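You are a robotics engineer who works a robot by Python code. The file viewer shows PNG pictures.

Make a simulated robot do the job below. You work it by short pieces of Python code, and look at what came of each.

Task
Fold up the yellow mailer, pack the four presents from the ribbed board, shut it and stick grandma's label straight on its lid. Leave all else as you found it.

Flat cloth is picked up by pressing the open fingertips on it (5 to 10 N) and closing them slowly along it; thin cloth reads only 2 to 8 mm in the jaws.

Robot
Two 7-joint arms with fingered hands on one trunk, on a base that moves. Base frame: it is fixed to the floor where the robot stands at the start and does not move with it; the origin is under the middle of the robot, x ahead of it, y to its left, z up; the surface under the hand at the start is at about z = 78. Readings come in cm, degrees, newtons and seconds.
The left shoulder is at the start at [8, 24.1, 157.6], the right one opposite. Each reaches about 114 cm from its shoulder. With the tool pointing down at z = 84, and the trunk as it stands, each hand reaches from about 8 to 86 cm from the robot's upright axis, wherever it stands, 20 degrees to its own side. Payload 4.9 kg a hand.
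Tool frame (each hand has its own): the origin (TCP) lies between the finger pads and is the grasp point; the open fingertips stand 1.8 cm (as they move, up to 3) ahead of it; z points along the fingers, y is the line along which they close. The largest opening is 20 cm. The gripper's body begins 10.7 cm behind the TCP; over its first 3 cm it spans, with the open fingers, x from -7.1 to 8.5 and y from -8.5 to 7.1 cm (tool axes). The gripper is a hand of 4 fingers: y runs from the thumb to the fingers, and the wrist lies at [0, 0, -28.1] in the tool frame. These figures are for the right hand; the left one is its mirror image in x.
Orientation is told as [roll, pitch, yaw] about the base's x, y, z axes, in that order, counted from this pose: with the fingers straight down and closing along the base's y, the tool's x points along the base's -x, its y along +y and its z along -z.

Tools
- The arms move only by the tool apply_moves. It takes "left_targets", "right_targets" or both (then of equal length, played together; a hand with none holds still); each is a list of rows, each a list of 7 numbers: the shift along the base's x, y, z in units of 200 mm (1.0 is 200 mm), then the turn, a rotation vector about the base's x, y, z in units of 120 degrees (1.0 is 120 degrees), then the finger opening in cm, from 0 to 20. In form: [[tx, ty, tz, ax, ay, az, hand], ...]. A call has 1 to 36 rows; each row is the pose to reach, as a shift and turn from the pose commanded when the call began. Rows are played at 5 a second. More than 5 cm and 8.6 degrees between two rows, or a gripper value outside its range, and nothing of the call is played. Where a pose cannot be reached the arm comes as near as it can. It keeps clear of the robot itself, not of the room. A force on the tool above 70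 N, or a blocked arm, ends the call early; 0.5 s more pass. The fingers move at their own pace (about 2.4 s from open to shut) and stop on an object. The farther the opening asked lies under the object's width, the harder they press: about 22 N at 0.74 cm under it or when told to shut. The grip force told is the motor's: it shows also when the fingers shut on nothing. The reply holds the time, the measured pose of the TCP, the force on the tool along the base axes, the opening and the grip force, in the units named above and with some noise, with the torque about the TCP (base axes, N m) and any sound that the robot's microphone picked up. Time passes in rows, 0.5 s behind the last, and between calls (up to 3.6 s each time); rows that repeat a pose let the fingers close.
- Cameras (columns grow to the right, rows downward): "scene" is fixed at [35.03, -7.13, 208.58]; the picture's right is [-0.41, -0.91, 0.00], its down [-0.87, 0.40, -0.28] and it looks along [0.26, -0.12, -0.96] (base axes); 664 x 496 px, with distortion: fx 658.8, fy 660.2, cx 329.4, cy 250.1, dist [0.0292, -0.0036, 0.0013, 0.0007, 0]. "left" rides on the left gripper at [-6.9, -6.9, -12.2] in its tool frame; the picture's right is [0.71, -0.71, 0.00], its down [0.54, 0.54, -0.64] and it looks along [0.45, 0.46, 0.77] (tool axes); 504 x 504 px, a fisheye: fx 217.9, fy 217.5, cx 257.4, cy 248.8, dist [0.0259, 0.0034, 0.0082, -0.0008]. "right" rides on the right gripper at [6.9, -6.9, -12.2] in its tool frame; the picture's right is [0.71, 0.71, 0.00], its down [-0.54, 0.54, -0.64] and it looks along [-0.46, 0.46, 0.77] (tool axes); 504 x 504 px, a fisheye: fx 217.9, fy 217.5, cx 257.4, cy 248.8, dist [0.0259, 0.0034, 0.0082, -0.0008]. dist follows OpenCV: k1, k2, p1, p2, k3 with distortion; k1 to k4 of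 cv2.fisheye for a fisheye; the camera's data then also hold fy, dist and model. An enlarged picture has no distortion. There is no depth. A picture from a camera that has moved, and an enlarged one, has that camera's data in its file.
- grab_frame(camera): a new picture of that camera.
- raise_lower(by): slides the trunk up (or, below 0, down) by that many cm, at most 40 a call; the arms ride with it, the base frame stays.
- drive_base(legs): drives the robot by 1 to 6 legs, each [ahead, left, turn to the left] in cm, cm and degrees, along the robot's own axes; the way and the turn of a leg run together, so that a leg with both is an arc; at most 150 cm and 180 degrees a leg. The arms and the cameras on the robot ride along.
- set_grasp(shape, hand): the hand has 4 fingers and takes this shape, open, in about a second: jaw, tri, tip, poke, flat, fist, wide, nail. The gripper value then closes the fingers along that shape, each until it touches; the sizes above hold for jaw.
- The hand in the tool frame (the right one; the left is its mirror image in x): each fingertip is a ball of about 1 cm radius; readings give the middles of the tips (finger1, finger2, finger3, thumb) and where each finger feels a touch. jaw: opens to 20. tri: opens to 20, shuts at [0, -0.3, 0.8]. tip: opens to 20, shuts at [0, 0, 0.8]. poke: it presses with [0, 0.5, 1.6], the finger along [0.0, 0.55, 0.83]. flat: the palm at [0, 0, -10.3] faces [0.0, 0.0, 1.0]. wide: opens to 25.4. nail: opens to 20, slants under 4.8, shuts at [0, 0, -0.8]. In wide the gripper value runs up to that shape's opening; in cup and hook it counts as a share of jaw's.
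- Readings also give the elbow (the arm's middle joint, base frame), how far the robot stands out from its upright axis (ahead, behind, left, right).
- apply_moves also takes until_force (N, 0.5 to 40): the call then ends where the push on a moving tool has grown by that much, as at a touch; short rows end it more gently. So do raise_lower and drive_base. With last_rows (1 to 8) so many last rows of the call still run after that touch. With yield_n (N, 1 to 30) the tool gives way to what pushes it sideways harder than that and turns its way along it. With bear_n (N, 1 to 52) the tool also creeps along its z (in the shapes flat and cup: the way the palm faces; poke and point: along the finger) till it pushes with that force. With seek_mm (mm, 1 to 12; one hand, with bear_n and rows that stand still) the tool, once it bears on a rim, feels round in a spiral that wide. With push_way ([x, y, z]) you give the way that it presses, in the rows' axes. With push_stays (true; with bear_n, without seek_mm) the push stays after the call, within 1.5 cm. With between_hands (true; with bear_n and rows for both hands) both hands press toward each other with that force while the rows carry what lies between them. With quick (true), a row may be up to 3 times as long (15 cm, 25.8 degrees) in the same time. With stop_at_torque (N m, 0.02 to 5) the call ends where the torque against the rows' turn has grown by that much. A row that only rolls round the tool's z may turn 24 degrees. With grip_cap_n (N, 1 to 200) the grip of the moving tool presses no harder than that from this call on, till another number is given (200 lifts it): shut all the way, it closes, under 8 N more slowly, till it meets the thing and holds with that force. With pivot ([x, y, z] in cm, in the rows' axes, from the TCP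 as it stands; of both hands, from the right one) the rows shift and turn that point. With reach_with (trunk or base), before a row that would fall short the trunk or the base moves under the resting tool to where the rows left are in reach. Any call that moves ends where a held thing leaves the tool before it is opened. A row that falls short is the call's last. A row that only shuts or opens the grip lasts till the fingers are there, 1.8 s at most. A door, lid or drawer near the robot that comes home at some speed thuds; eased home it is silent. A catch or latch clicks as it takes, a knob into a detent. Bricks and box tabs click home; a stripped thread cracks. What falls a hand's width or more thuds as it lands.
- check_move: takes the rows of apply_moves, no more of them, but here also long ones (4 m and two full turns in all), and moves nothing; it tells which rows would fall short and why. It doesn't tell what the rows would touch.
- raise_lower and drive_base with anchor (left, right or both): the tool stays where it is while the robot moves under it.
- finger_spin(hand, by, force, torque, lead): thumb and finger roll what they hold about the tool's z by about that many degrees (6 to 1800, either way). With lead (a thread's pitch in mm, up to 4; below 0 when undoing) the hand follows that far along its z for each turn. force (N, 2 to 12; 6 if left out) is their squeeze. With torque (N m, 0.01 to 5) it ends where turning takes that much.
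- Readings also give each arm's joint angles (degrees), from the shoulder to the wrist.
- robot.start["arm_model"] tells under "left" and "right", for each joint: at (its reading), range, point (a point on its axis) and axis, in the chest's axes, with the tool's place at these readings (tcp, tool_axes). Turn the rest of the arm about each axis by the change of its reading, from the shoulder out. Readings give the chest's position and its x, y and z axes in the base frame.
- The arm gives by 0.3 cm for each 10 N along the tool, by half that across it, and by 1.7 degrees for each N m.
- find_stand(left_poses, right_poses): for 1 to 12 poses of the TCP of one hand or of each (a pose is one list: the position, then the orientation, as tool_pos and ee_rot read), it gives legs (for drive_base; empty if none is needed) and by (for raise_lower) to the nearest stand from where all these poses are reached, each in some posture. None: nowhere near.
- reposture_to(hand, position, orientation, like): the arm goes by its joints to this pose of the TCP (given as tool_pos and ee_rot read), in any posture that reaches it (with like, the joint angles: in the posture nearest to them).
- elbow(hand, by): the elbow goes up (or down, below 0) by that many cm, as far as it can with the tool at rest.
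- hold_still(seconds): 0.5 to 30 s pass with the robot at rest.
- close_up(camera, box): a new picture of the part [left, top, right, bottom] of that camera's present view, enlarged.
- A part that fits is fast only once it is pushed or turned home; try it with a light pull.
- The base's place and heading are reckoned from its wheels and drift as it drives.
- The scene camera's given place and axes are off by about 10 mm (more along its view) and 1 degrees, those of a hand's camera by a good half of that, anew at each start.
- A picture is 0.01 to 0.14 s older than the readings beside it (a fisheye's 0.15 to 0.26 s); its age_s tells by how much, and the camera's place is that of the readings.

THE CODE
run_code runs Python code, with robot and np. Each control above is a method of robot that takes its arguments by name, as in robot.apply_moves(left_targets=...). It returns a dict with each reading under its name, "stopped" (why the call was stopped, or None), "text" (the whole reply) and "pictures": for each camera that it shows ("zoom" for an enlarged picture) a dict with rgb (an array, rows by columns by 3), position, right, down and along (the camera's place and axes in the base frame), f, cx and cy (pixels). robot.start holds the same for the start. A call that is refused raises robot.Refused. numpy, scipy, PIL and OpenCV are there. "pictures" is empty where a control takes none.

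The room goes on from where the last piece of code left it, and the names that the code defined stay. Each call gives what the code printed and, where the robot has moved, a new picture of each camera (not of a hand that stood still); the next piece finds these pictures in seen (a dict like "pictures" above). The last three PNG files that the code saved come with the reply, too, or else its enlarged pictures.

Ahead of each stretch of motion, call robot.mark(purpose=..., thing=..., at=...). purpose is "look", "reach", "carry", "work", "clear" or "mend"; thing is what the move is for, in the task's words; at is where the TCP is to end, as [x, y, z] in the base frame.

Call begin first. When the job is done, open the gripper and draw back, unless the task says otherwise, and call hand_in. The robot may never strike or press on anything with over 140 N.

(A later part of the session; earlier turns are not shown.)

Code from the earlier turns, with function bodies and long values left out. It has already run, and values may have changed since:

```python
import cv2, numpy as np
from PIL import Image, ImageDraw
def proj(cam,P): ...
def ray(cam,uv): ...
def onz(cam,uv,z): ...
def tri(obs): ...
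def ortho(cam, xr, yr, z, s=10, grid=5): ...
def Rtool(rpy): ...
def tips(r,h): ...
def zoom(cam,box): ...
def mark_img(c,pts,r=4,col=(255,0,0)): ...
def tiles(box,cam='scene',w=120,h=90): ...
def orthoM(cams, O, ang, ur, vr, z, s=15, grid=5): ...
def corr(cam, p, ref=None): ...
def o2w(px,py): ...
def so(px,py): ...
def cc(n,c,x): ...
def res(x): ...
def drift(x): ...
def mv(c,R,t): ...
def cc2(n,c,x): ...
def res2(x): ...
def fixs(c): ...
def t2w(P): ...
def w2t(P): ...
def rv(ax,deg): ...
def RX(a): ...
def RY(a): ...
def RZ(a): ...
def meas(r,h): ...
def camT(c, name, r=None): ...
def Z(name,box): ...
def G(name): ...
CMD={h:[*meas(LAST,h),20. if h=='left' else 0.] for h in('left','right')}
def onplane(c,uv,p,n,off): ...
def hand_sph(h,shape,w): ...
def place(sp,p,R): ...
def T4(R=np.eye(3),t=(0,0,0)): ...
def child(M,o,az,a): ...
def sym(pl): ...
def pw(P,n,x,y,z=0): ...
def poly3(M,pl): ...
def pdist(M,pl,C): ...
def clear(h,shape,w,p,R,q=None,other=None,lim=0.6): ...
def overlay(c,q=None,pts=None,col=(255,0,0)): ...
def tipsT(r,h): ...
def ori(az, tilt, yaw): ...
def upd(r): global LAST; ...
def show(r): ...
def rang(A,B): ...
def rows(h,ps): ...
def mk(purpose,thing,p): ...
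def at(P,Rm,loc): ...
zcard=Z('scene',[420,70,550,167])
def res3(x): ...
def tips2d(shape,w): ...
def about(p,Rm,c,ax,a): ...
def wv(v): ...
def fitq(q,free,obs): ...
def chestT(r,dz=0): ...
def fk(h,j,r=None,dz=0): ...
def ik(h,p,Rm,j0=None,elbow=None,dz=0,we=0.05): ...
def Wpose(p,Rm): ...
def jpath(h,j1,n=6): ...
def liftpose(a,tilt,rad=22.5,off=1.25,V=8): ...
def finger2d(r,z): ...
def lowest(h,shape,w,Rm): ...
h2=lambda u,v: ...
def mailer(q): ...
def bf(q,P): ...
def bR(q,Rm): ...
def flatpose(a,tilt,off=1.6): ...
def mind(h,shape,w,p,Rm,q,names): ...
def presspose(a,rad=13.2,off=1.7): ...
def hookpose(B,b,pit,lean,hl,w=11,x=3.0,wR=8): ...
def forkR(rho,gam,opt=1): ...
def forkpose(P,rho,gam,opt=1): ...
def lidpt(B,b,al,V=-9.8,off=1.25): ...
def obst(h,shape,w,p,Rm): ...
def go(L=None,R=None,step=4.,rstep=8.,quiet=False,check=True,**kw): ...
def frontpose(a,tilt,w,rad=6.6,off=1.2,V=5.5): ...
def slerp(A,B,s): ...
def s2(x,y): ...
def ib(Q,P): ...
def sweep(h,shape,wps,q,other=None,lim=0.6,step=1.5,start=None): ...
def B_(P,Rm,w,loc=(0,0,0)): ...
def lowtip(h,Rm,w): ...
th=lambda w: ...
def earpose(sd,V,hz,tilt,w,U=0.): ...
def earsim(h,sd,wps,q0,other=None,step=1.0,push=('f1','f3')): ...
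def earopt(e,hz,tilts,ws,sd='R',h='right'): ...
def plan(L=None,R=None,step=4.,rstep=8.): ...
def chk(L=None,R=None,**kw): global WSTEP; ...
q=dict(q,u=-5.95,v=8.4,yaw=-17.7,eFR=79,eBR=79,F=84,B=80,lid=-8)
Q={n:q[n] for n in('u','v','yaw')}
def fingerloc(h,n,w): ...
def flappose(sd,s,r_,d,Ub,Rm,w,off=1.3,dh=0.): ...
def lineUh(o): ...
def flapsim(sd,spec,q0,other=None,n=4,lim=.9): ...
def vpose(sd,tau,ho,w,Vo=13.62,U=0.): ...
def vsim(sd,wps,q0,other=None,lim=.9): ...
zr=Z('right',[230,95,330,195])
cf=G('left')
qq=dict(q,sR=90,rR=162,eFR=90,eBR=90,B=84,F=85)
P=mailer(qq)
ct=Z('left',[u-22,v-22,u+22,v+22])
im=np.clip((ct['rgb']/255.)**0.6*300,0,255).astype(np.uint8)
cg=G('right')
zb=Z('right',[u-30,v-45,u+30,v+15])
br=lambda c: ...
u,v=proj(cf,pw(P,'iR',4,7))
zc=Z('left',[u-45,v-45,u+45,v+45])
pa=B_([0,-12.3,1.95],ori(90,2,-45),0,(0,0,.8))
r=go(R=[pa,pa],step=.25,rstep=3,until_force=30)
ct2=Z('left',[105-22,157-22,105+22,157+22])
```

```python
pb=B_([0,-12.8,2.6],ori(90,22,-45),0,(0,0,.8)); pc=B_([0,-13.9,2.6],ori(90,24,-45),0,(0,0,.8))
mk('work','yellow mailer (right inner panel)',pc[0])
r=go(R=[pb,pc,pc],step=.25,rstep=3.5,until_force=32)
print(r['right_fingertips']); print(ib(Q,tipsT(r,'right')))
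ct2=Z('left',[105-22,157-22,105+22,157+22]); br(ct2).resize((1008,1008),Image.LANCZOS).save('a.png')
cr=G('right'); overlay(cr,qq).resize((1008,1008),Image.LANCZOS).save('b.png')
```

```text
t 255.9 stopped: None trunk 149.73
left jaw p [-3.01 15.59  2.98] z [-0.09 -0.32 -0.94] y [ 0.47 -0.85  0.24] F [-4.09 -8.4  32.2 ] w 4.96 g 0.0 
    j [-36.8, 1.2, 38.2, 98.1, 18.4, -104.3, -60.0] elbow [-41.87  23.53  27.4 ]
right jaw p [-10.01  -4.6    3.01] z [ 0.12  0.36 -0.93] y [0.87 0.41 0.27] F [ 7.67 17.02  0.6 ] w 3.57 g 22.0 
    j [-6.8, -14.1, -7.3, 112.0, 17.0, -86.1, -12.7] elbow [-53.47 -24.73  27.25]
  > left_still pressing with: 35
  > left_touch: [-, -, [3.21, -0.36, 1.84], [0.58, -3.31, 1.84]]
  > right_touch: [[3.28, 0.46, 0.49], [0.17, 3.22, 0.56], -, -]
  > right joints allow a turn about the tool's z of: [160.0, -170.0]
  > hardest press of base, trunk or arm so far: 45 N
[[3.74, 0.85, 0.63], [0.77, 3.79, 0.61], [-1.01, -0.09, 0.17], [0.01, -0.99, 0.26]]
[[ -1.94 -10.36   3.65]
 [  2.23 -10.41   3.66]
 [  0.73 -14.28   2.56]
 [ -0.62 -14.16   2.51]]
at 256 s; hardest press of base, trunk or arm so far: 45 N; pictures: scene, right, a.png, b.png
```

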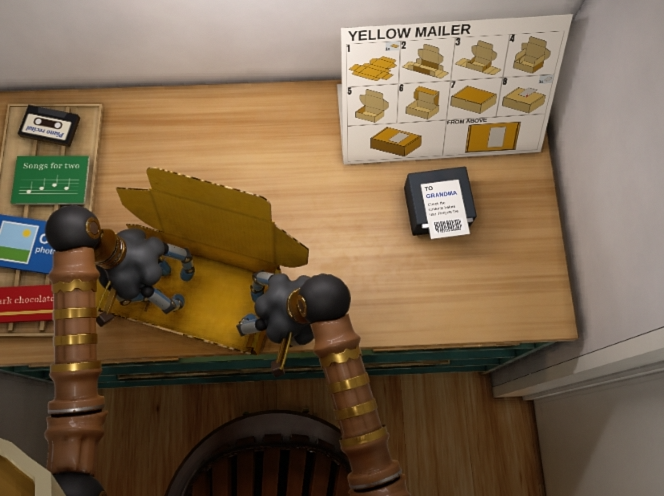

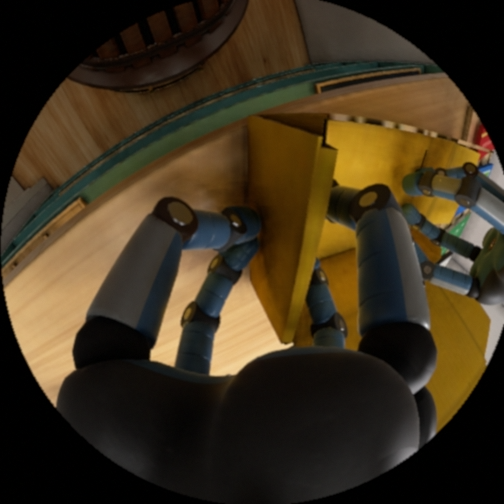

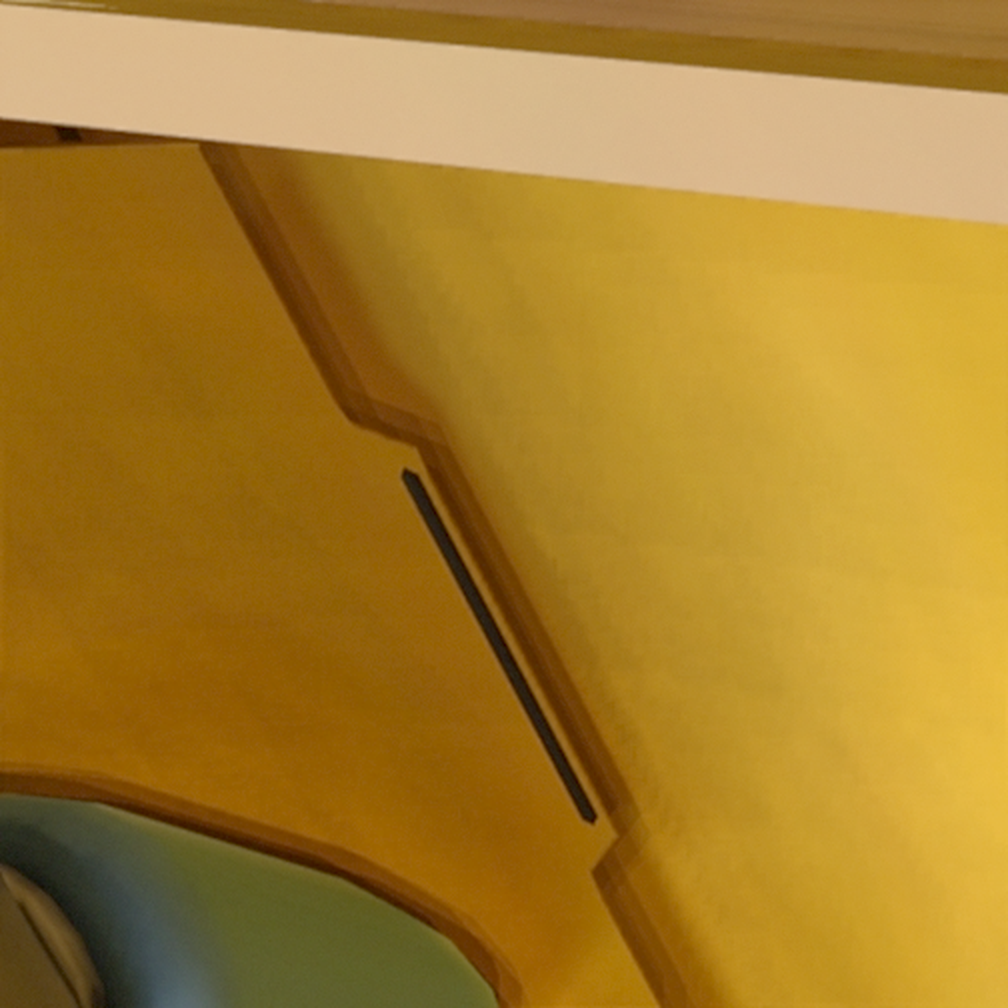

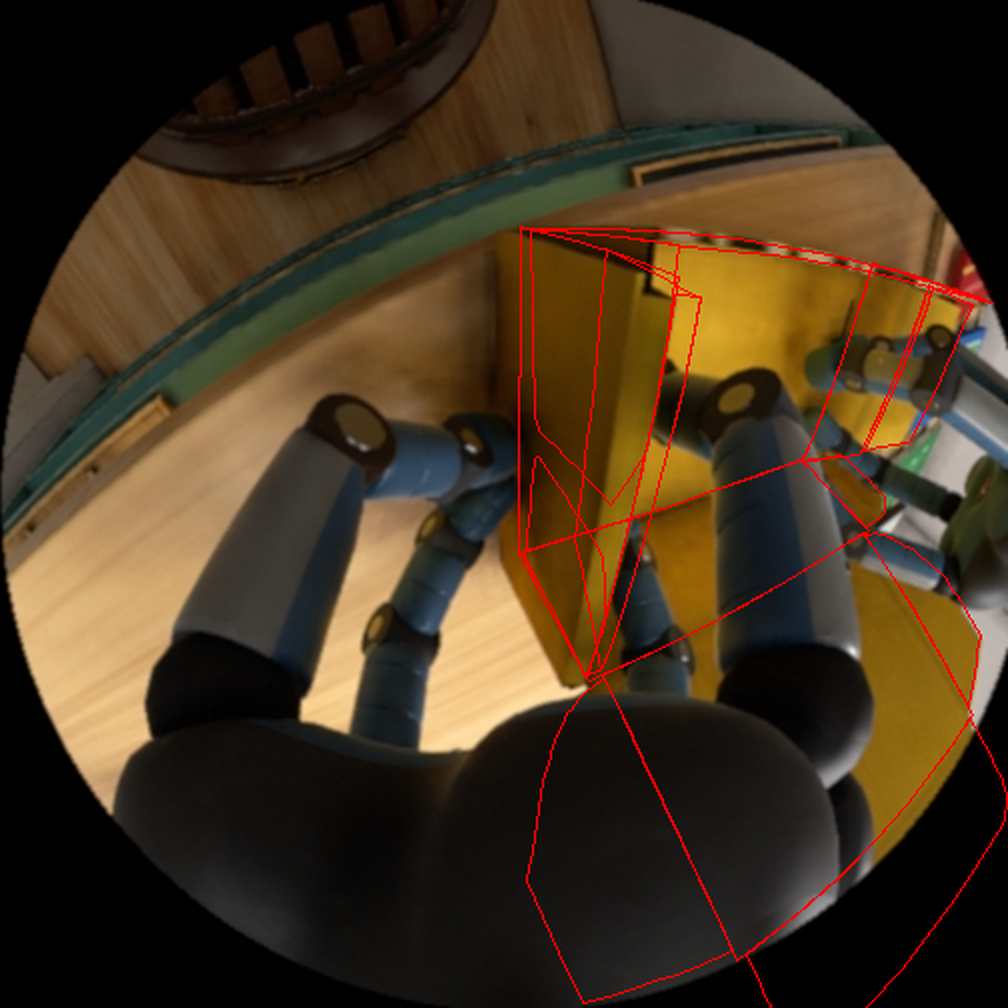

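```python
z1=Z('scene',[90,150,370,360]); cl=G('left')
overlay(z1,dict(qq,u=Q['u']-.2,v=Q['v']-.6)).resize((1328,996),Image.LANCZOS).save('a.png')
overlay(cr,dict(qq,u=Q['u']-.2,v=Q['v']-.6)).resize((1008,1008),Image.LANCZOS).save('b.png')
overlay(cl,dict(qq,u=Q['u']-.2,v=Q['v']-.6)).resize((1008,1008),Image.LANCZOS).save('c.png')
```

```text
at 256 s; hardest press of base, trunk or arm so far: 45 N; pictures: a.png, b.png, c.png
```

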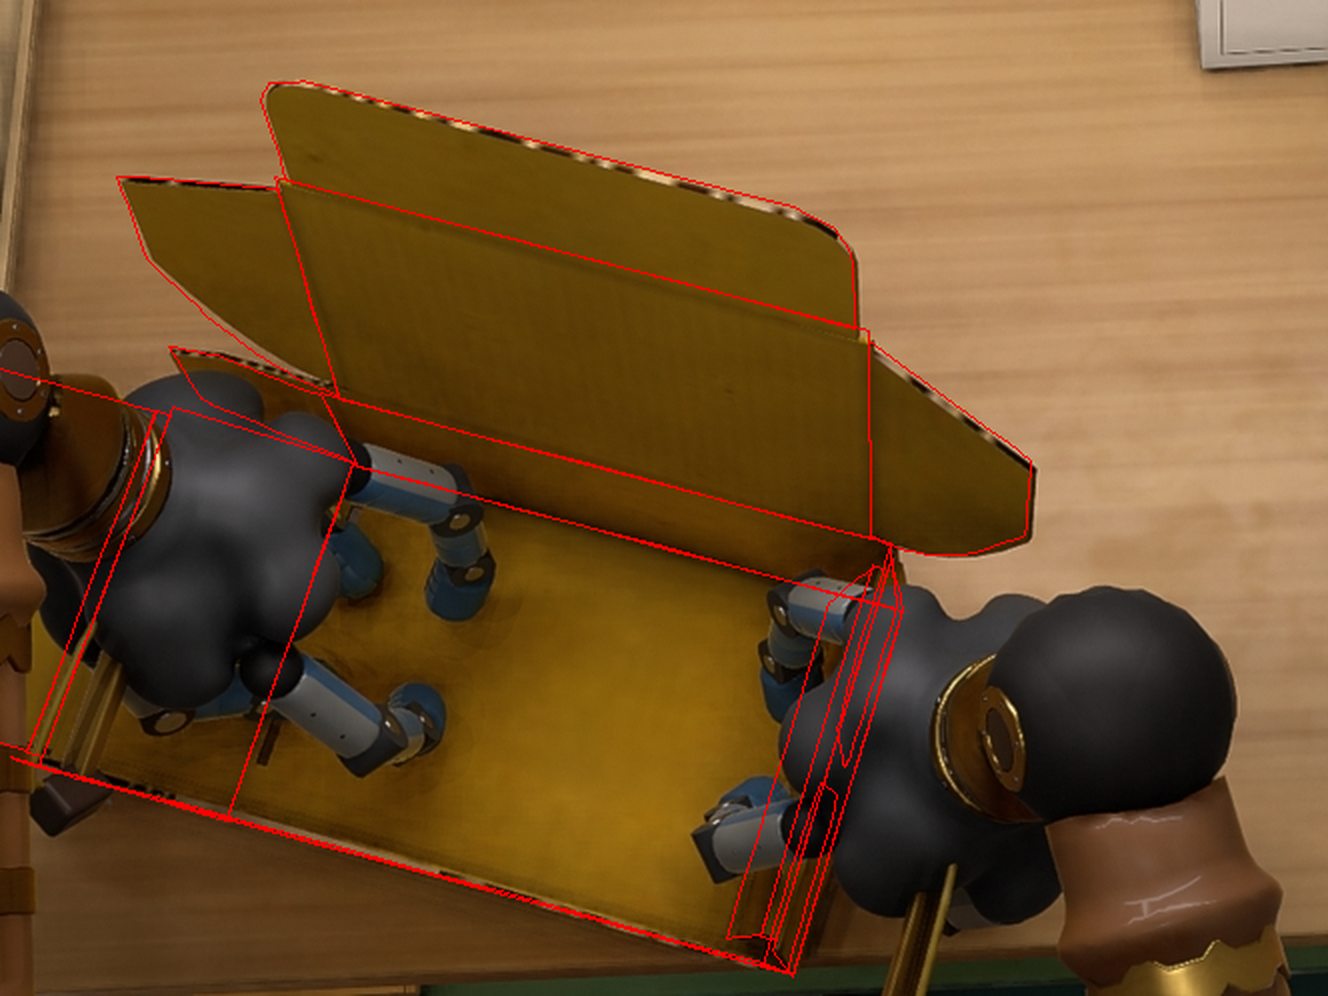

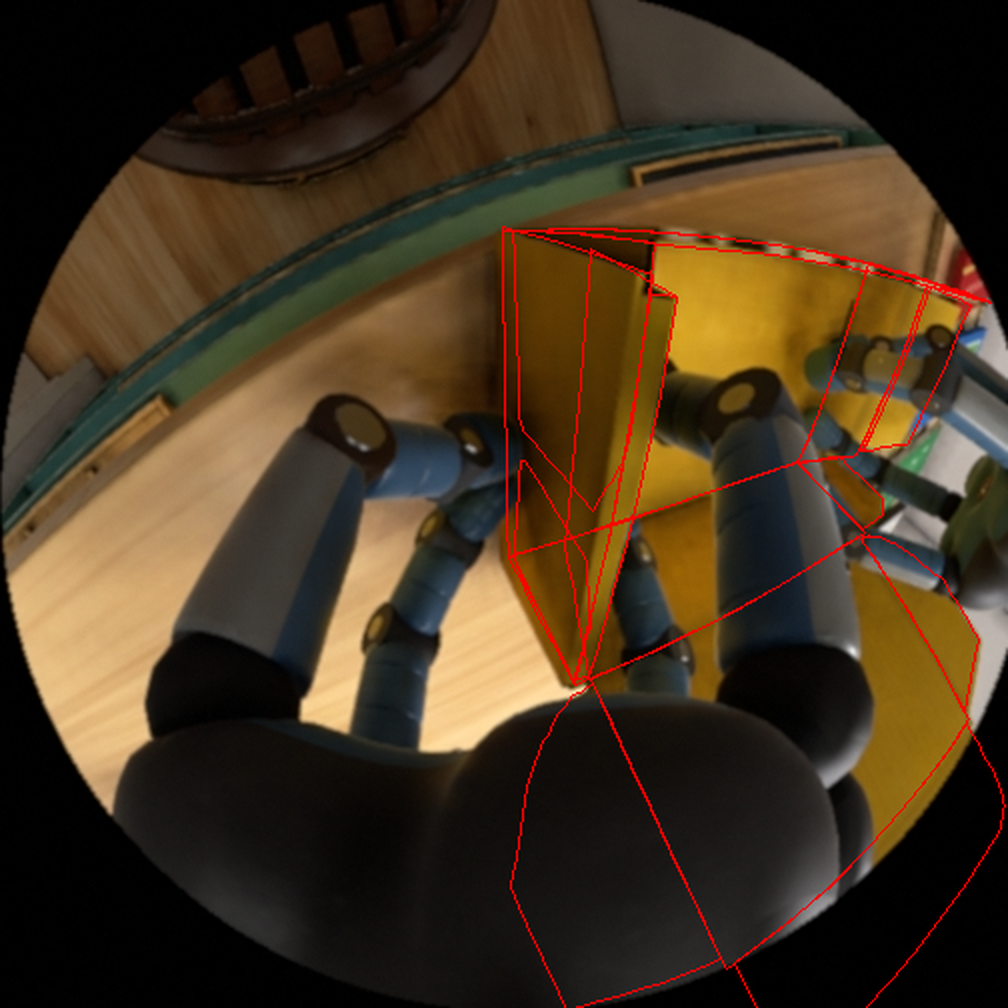

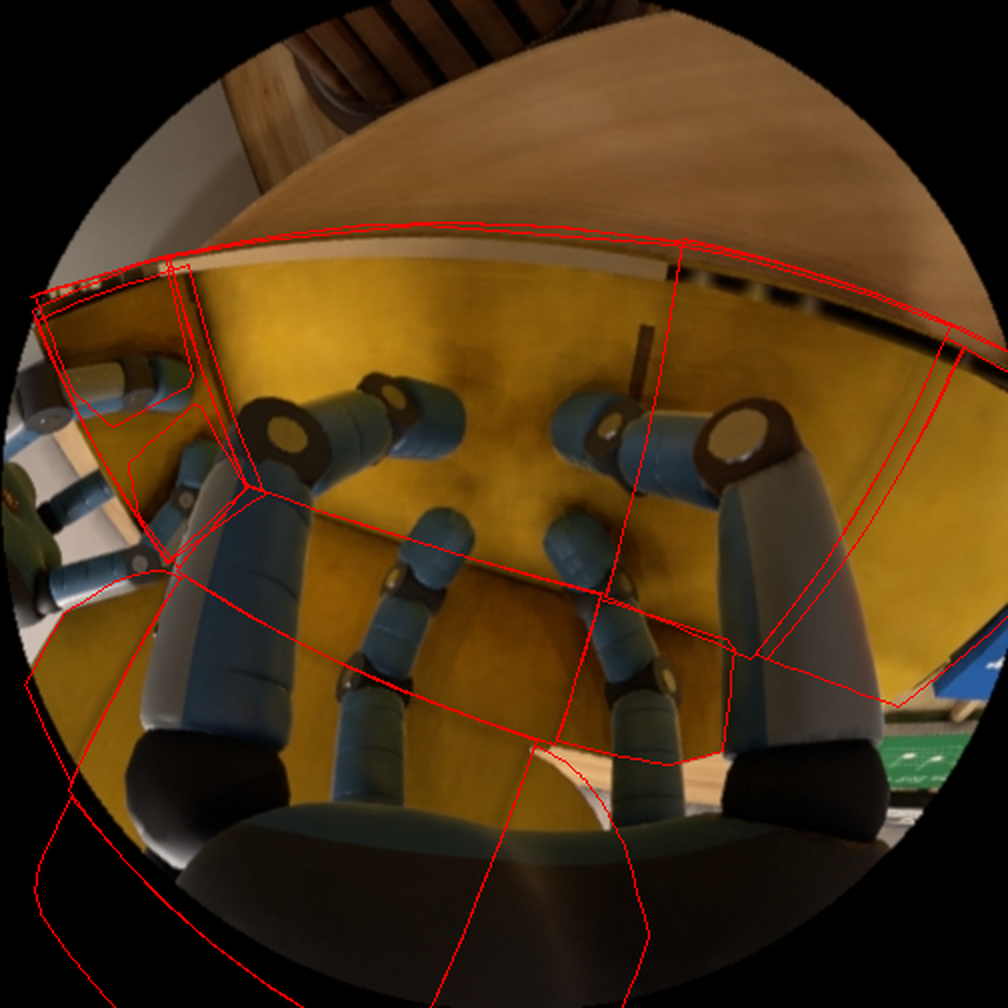

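```python
Q=dict(Q,u=Q['u']-.2,v=Q['v']-.6); q=dict(qq,**Q)
WSTEP=100
p1=B_([0,-11.6,2.7],ori(90,14,-45),5.6,(0,0,.8)); p2=B_([0,-11.7,1.8],ori(90,6,-45),5.6,(0,0,.8)); p3=B_([0,-11.95,1.8],ori(90,7,-45),0,(0,0,.8))
mk('work','yellow mailer (right inner panel)',p3[0])
r=go(R=[p1,p1,p2,p2],step=.45,rstep=4,until_force=25)
print(ib(Q,tipsT(r,'right')))
r=go(R=[p3]*5)
WSTEP=1.0
print(r['right_fingertips']); print(ib(Q,tipsT(r,'right')))
ct2=Z('left',[105-22,157-22,105+22,157+22]); br(ct2).resize((1008,1008),Image.LANCZOS).save('a.png')
zr=Z('right',[230,95,330,195]); br(zr).resize((1008,1008),Image.LANCZOS).save('b.png')
```

```text
t 258.0 stopped: None trunk 149.75
left jaw p [-2.98 15.55  3.03] z [-0.09 -0.32 -0.94] y [ 0.47 -0.85  0.24] F [-1.82 -5.45 36.4 ] w 4.89 g 0.1 
    j [-36.8, 1.3, 38.1, 98.0, 18.0, -104.3, -60.2] elbow [-41.6   23.28  27.13]
right jaw p [-9.88 -3.68  2.49] z [ 0.03  0.12 -0.99] y [0.89 0.45 0.08] F [ 0.04  1.52 -0.5 ] w 6.68 g 0.1 
    j [-11.4, -7.3, -12.8, 107.6, 3.9, -96.2, -2.7] elbow [-48.31 -23.54  26.85]
  > left_still pressing with: 35
  > left_touch: [-, -, [3.3, -0.56, 1.91], [0.59, -3.41, 1.89]]
  > right_touch: [[4.74, -0.7, 1.06], -, -, -]
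  > right joints allow a turn about the tool's z of: [180.0, -170.0]
  > hardest press of base, trunk or arm so far: 45 N
[[ -3.77  -8.3    2.15]
 [  3.6   -8.39   2.1 ]
 [  2.62 -14.63   1.36]
 [ -2.7  -14.64   1.4 ]]
t 259.7 stopped: None trunk 149.75
left jaw p [-2.99 15.43  2.97] z [-0.09 -0.32 -0.94] y [ 0.47 -0.85  0.24] F [-2.25 -6.81 35.5 ] w 5.03 g 0.1 
    j [-36.8, 1.3, 38.1, 98.0, 18.1, -104.3, -60.2] elbow [-41.6   23.28  27.13]
right jaw p [-9.89 -3.74  2.63] z [ 0.04  0.11 -0.99] y [0.89 0.45 0.09] F [-1.54 -0.72  0.2 ] w 4.01 g 14.8 
    j [-11.6, -7.3, -13.0, 107.9, 3.2, -96.3, -2.4] elbow [-48.61 -24.01  26.78]
  > left_mean force: [-4.54, -5.61, 35.66]
  > left_still pressing with: 35
  > left_touch: [-, -, [3.3, -0.62, 1.86], [0.58, -3.47, 1.8]]
  > right_mean force: [0.08, 0.17, 0.25]
  > right_touch: [[4.72, -0.55, 0.97], [-0.52, 4.32, 1.09], [-1.52, 0.57, 0.85], [0.63, -1.4, 1.02]]
  > right joints allow a turn about the tool's z of: [180.0, -170.0]
  > hardest press of base, trunk or arm so far: 45 N
[[5.24, 0.0, 0.82], [0.17, 5.11, 0.83], [-2.11, 0.02, 0.72], [0.09, -1.87, 0.85]]
[[ -3.76  -8.36   2.24]
 [  3.44  -8.34   2.26]
 [  1.45 -13.52   1.75]
 [ -1.44 -13.29   1.64]]
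at 260 s; hardest press of base, trunk or arm so far: 45 N; pictures: scene, right, a.png, b.png
```

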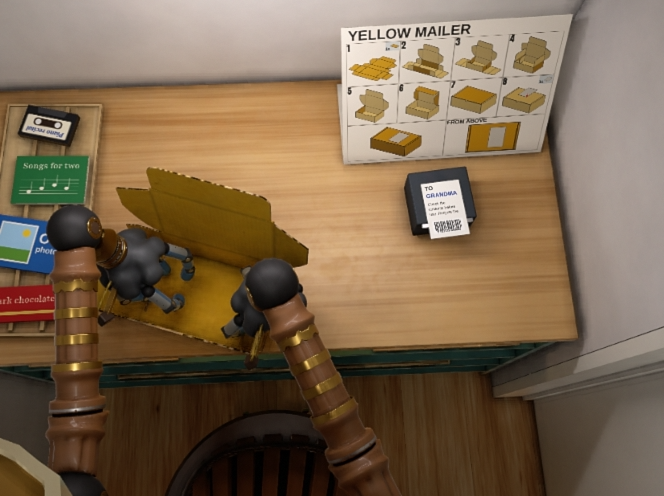

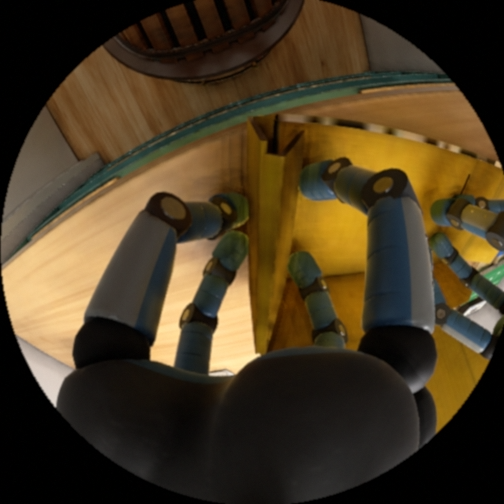

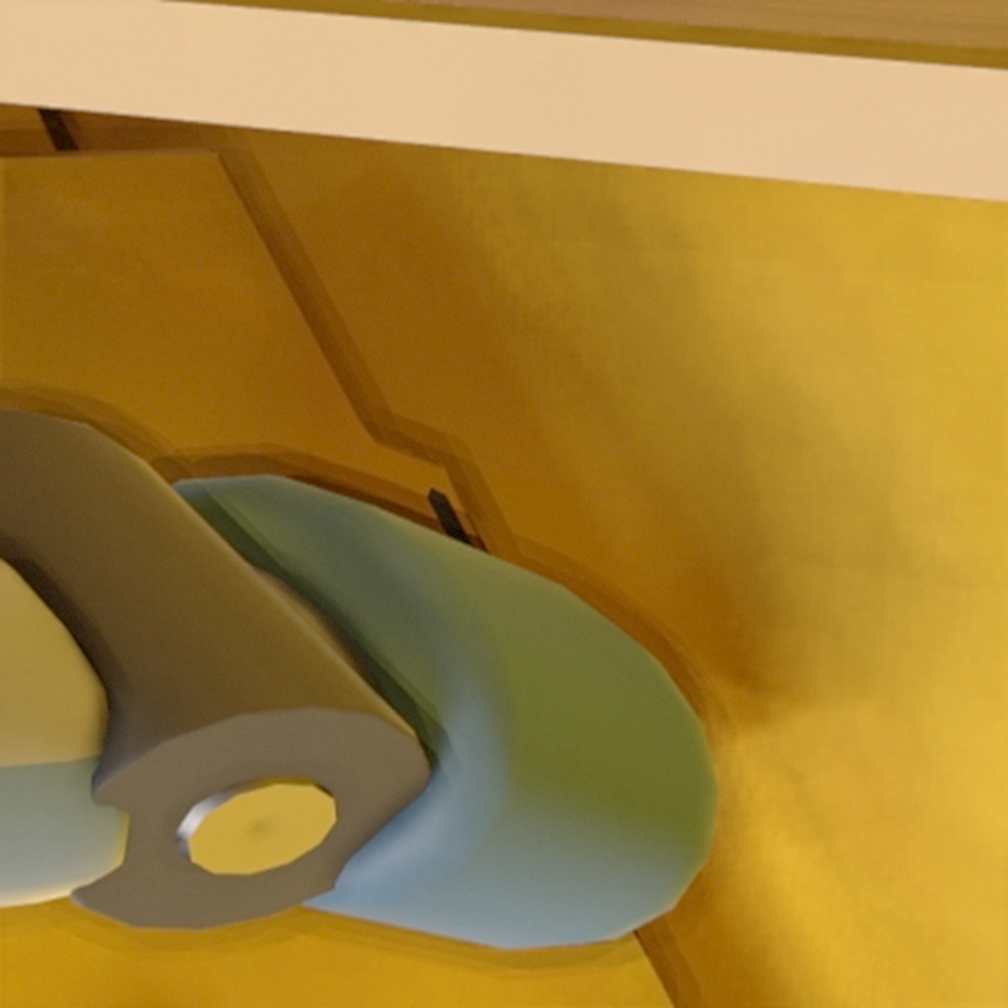

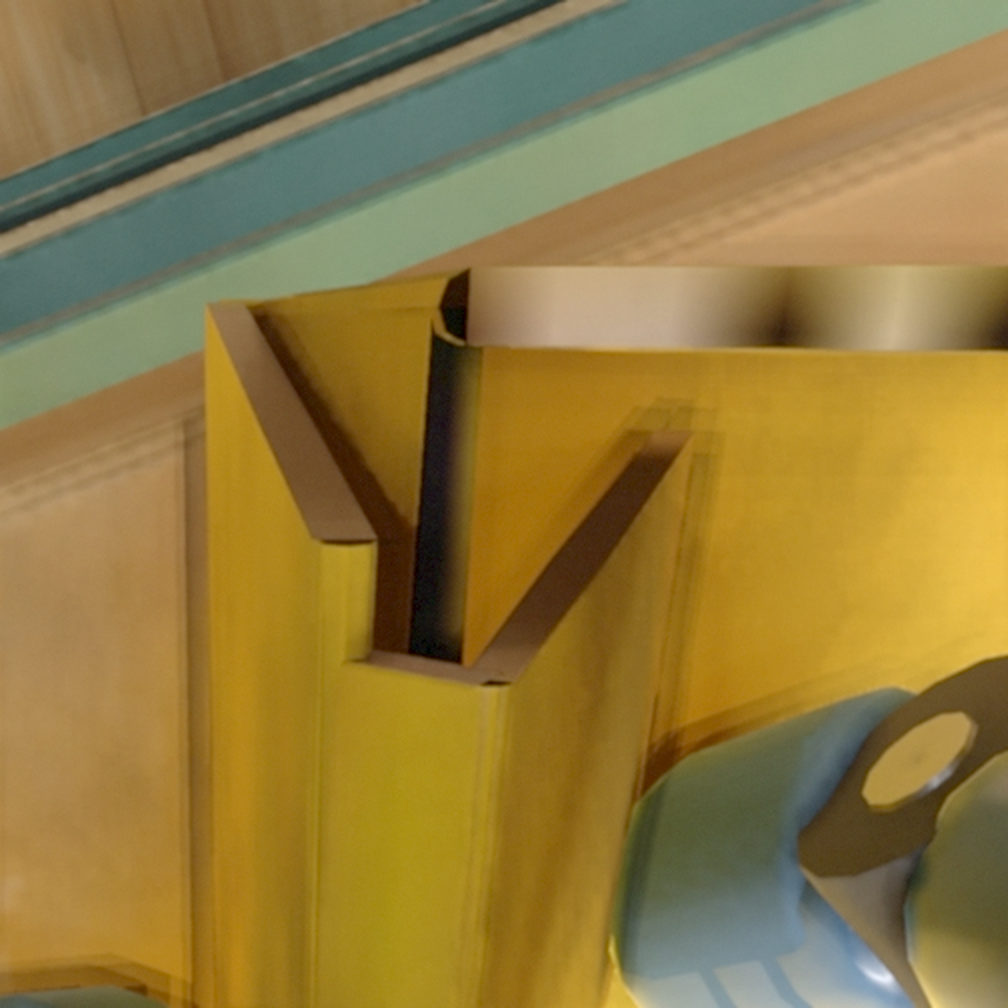

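```python
r=robot.hold_still(seconds=0.5); upd(r); show(r); print(r['right_fingertips']); print(ib(Q,tipsT(r,'right')))
ct2=Z('left',[105-22,157-22,105+22,157+22]); br(ct2).resize((1008,1008),Image.LANCZOS).save('a.png')
zr=Z('right',[230,95,330,195]); br(zr).resize((1008,1008),Image.LANCZOS).save('b.png')
```

```text
t 260.2 stopped: None trunk 149.76
left jaw p [-2.97 15.58  3.07] z [-0.09 -0.31 -0.95] y [ 0.47 -0.85  0.23] F [-0.44 -3.51 34.3 ] w 5.1 g 0.1 
    j [-36.8, 1.4, 38.2, 98.0, 17.8, -104.4, -60.4] elbow [-41.78  22.87  27.31]
right jaw p [-9.93 -4.18  2.47] z [ 0.03  0.11 -0.99] y [0.89 0.45 0.08] F [-2.76 -8.51 -1.5 ] w 3.27 g 22.1 
    j [-11.5, -7.4, -12.9, 107.8, 3.0, -96.3, -2.5] elbow [-48.9  -23.72  27.05]
  > left_mean force: [-2.63, -3.26, 35.21]
  > left_still pressing with: 35
  > left_touch: [-, -, [3.28, -0.6, 1.84], [0.61, -3.47, 1.76]]
  > right_mean force: [-4.34, -6.2, 0.19]
  > right_touch: [[1.96, -0.49, -0.25], [-0.51, 1.93, -0.04], -, -]
  > hardest press of base, trunk or arm so far: 45 N
[[2.57, 0.04, -0.08], [0.07, 2.44, -0.04], [-0.99, 0.0, 0.41], [0.03, -1.0, 0.38]]
[[ -1.74 -10.73   2.76]
 [  1.72 -10.8    2.71]
 [  0.74 -13.21   1.99]
 [ -0.69 -13.2    2.02]]
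at 260 s; hardest press of base, trunk or arm so far: 45 N; pictures: scene, right, a.png, b.png
```

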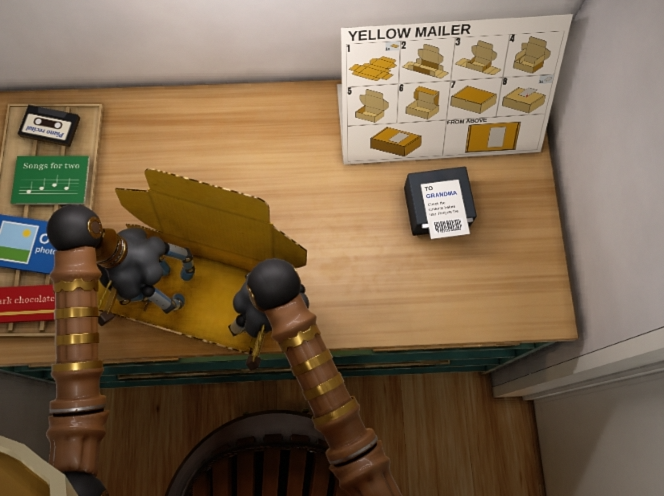

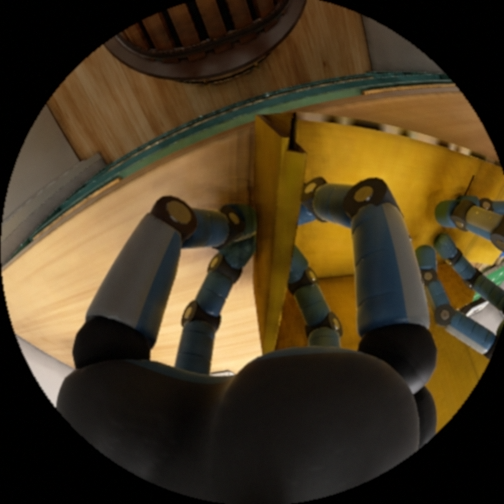

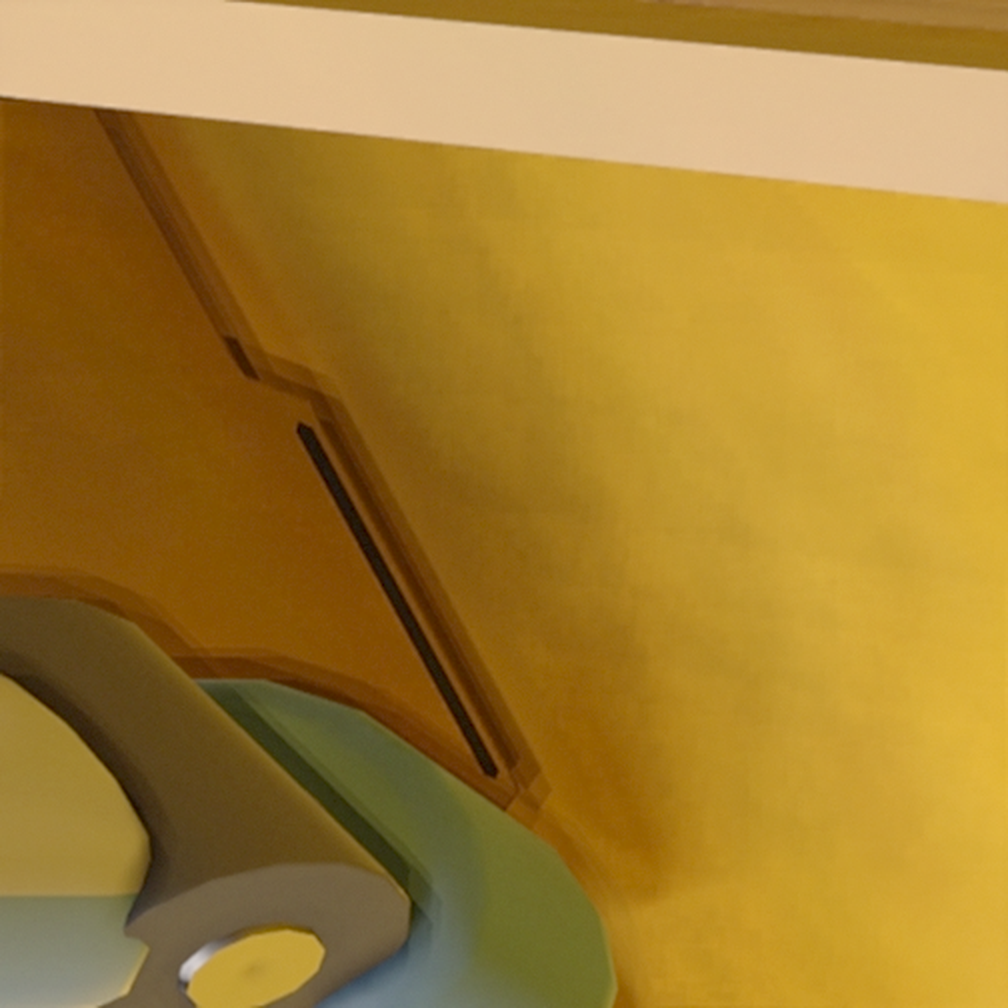

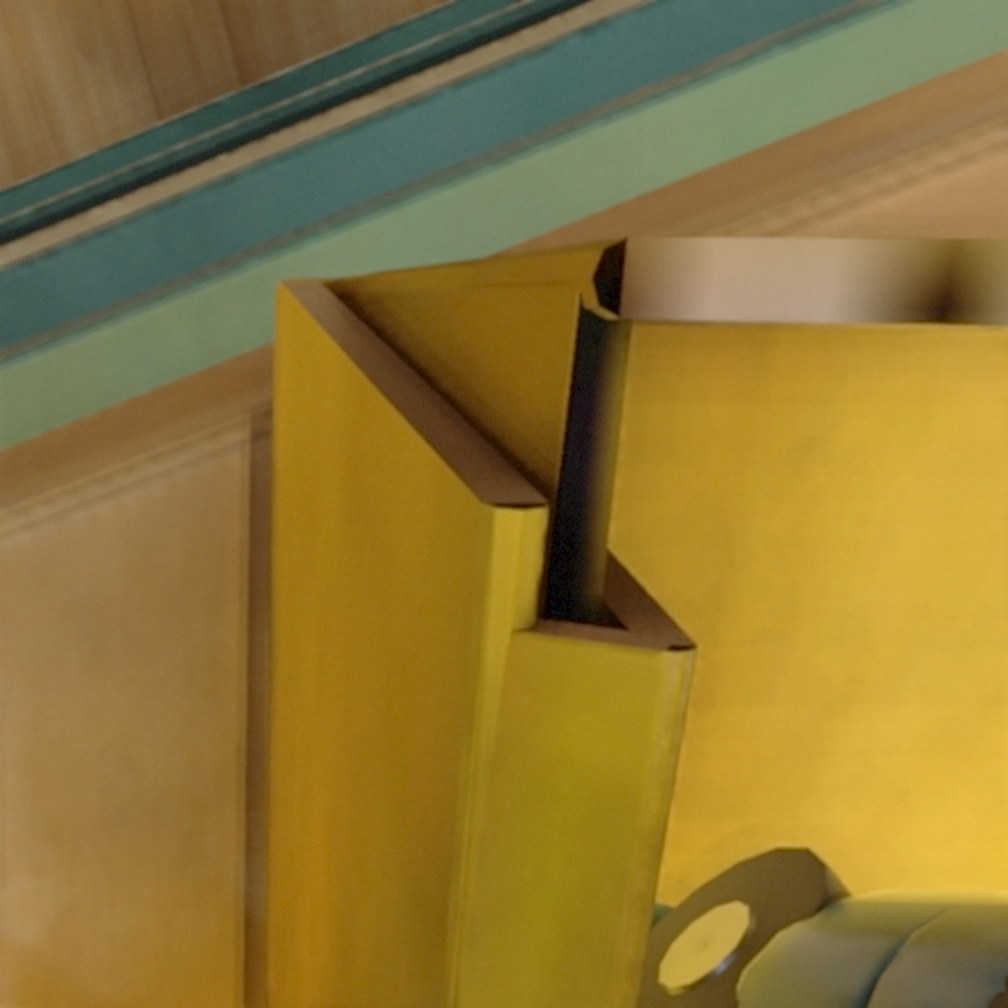

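```python
p,Rm,_=CMD['right']; dV=RZ(Q['yaw'])@np.array([0,1.,0]); print(ib(Q,p))
pz=(p-1.1*dV,Rm,0)
mk('work','yellow mailer (right inner panel)',pz[0])
r=go(R=[pz,pz,pz],step=.25,until_force=22)
print(r['right_fingertips']); print(ib(Q,tipsT(r,'right')))
ct2=Z('left',[105-22,157-22,105+22,157+22]); br(ct2).resize((1008,1008),Image.LANCZOS).save('a.png')
zr=Z('right',[230,95,330,195]); br(zr).resize((1008,1008),Image.LANCZOS).save('b.png')
```

```text
[  0.04 -12.43   2.5 ]
t 262.1 stopped: None trunk 149.77
left jaw p [-2.97 15.46  2.92] z [-0.09 -0.32 -0.94] y [ 0.47 -0.85  0.24] F [-2.9  -6.53 36.2 ] w 5.14 g 0.0 
    j [-36.9, 1.2, 38.1, 98.2, 18.0, -104.2, -60.0] elbow [-41.85  23.55  26.92]
right jaw p [-10.22  -4.48   2.51] z [ 0.04  0.11 -0.99] y [0.89 0.45 0.08] F [3.24 7.84 0.2 ] w 2.91 g 21.9 
    j [-11.2, -8.1, -12.4, 108.6, 3.2, -96.2, -3.4] elbow [-49.4  -23.85  26.88]
  > left_mean force: [-4.72, -4.24, 36.48]
  > left_still pressing with: 35
  > left_touch: [-, -, [3.43, -0.71, 1.9], [0.57, -3.52, 1.75]]
  > right_mean force: [6.26, 5.51, 0.0]
  > right_touch: [[2.21, -0.19, -0.03], [-0.22, 2.09, 0.06], -, -]
  > right joints allow a turn about the tool's z of: [180.0, -170.0]
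  > hardest press of base, trunk or arm so far: 45 N
[[2.67, 0.28, 0.1], [0.31, 2.68, 0.24], [-0.83, 0.29, 0.41], [-0.01, -0.8, 0.3]]
[[ -1.83 -10.85   2.65]
 [  1.53 -10.8    2.52]
 [  0.65 -13.26   2.06]
 [ -0.7  -13.47   2.15]]
at 262 s; hardest press of base, trunk or arm so far: 45 N; pictures: scene, right, a.png, b.png
```

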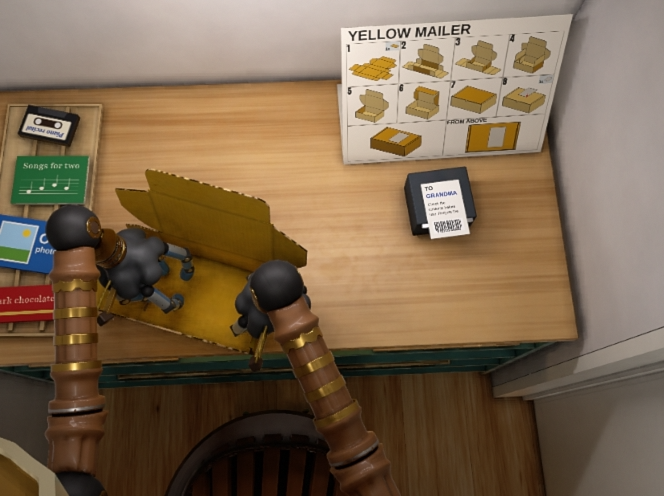

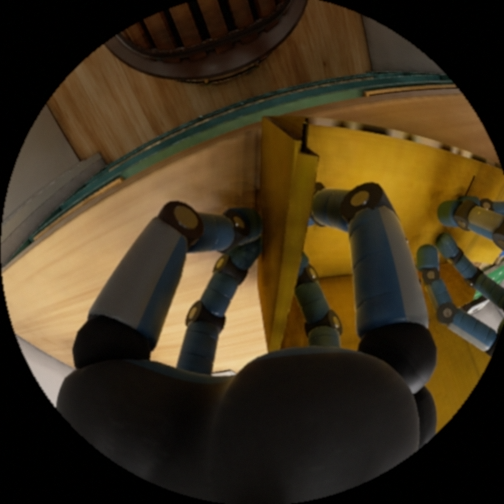

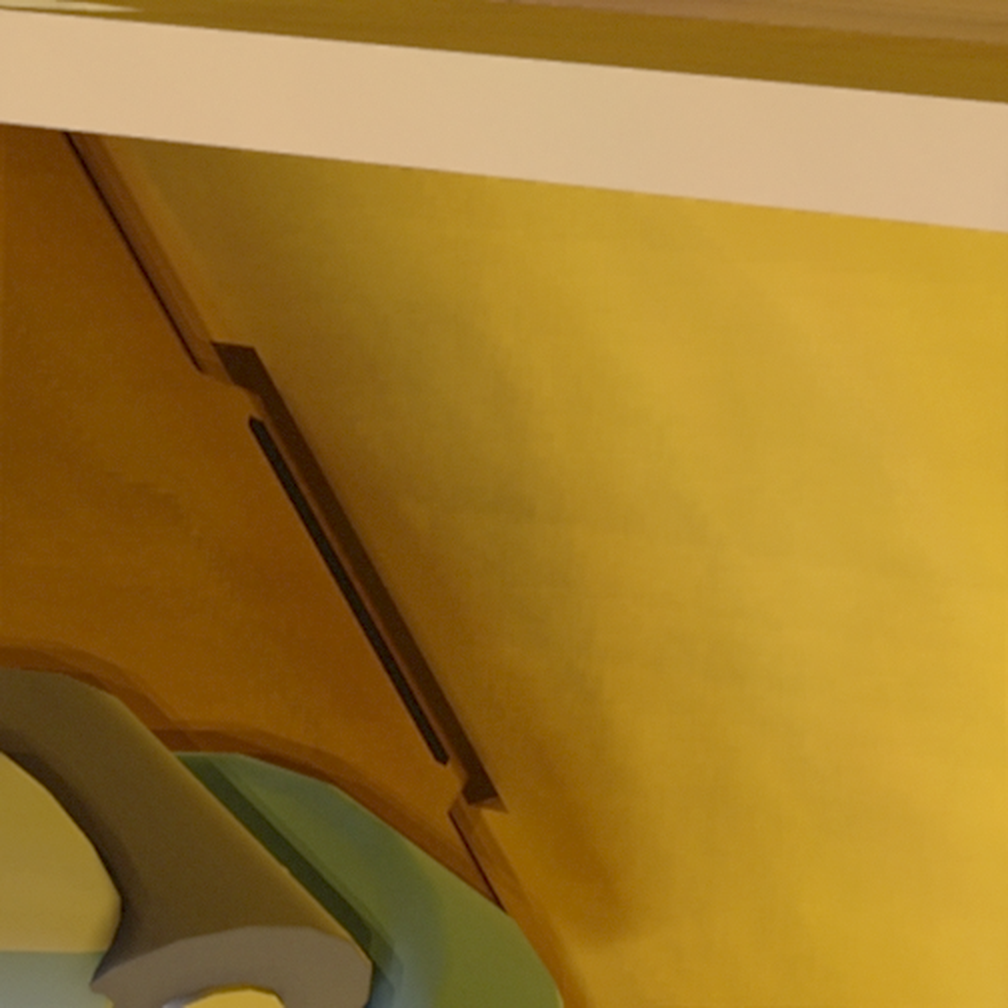

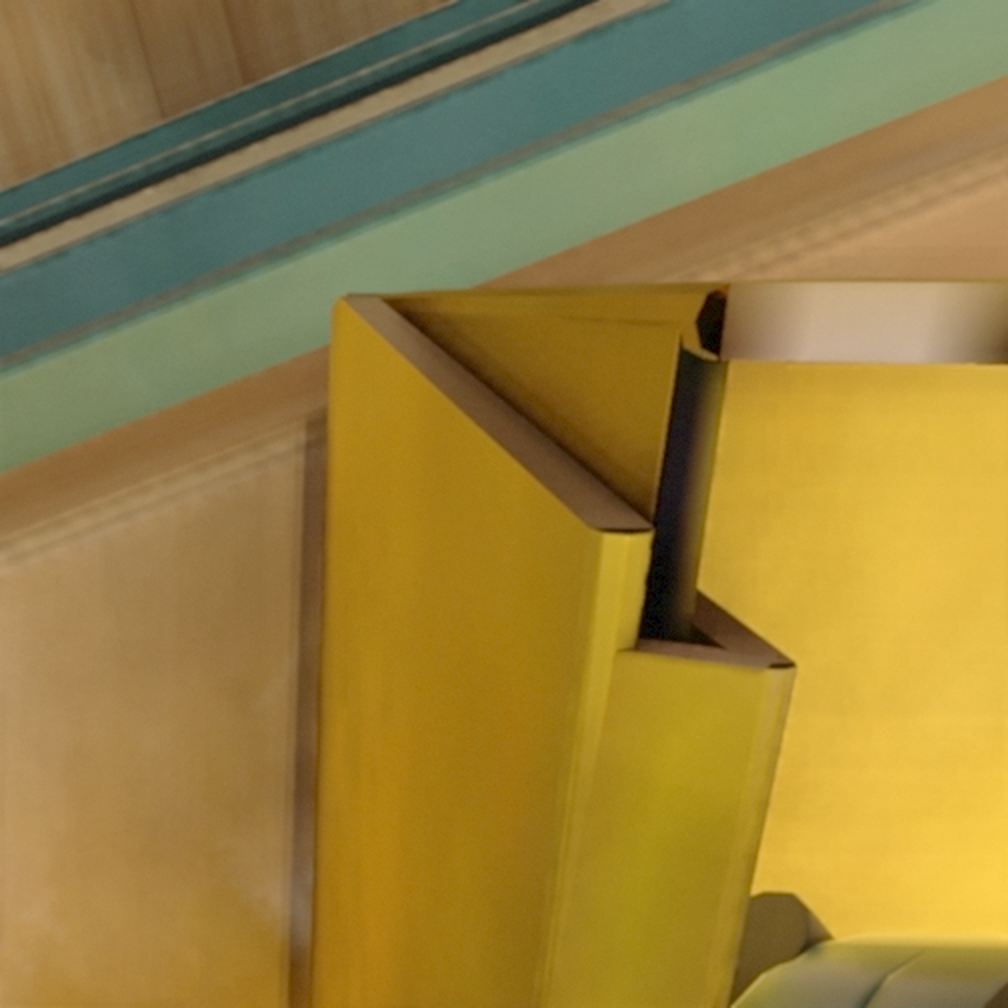

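```python
p,Rm,_=CMD['right']
pz=(p+[0,0,-.75]+.15*dV,rv(RZ(Q['yaw'])@np.array([1.,0,0]),-5)@Rm,0); print(pz[1][:,2])
mk('work','yellow mailer (right inner panel)',pz[0])
r=go(R=[pz,pz,pz],step=.25,rstep=2,until_force=22)
print(r['right_fingertips']); print(ib(Q,tipsT(r,'right')))
ct2=Z('left',[105-22,157-22,105+22,157+22]); br(ct2).resize((1008,1008),Image.LANCZOS).save('a.png')
zr=Z('right',[230,95,330,195]); br(zr).resize((1008,1008),Image.LANCZOS).save('b.png')
```

```text
[ 0.01  0.03 -1.  ]
t 263.8 stopped: None trunk 149.71
left jaw p [-2.98 15.51  2.93] z [-0.09 -0.32 -0.94] y [ 0.48 -0.85  0.24] F [-1.2  -4.56 34.6 ] w 5.06 g 0.0 
    j [-36.9, 1.0, 38.1, 98.3, 18.2, -103.8, -59.9] elbow [-41.9   23.71  27.26]
right jaw p [-10.19  -4.28   2.44] z [ 0.02  0.04 -1.  ] y [0.89 0.46 0.03] F [0.72 4.7  9.7 ] w 2.94 g 22.1 
    j [-12.4, -6.1, -13.8, 106.5, -0.1, -99.0, -1.0] elbow [-47.47 -23.53  27.07]
  > left_mean force: [-3.5, -4.12, 35.45]
  > left_still pressing with: 35
  > left_touch: [-, -, [3.36, -0.63, 1.9], [0.61, -3.45, 1.87]]
  > right_mean force: [3.04, 4.14, 10.18]
  > right_touch: [[2.04, -0.16, 0.0], [-0.22, 1.99, -0.04], -, -]
  > right joints allow a turn about the tool's z of: [170.0, -170.0]
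  > hardest press of base, trunk or arm so far: 45 N
[[2.55, 0.32, 0.02], [0.32, 2.5, 0.01], [-0.83, 0.29, 0.41], [-0.01, -0.8, 0.3]]
[[ -1.75 -10.7    2.49]
 [  1.37 -10.75   2.51]
 [  0.62 -13.1    2.02]
 [ -0.73 -13.3    2.12]]
at 264 s; hardest press of base, trunk or arm so far: 45 N; pictures: scene, right, a.png, b.png
```

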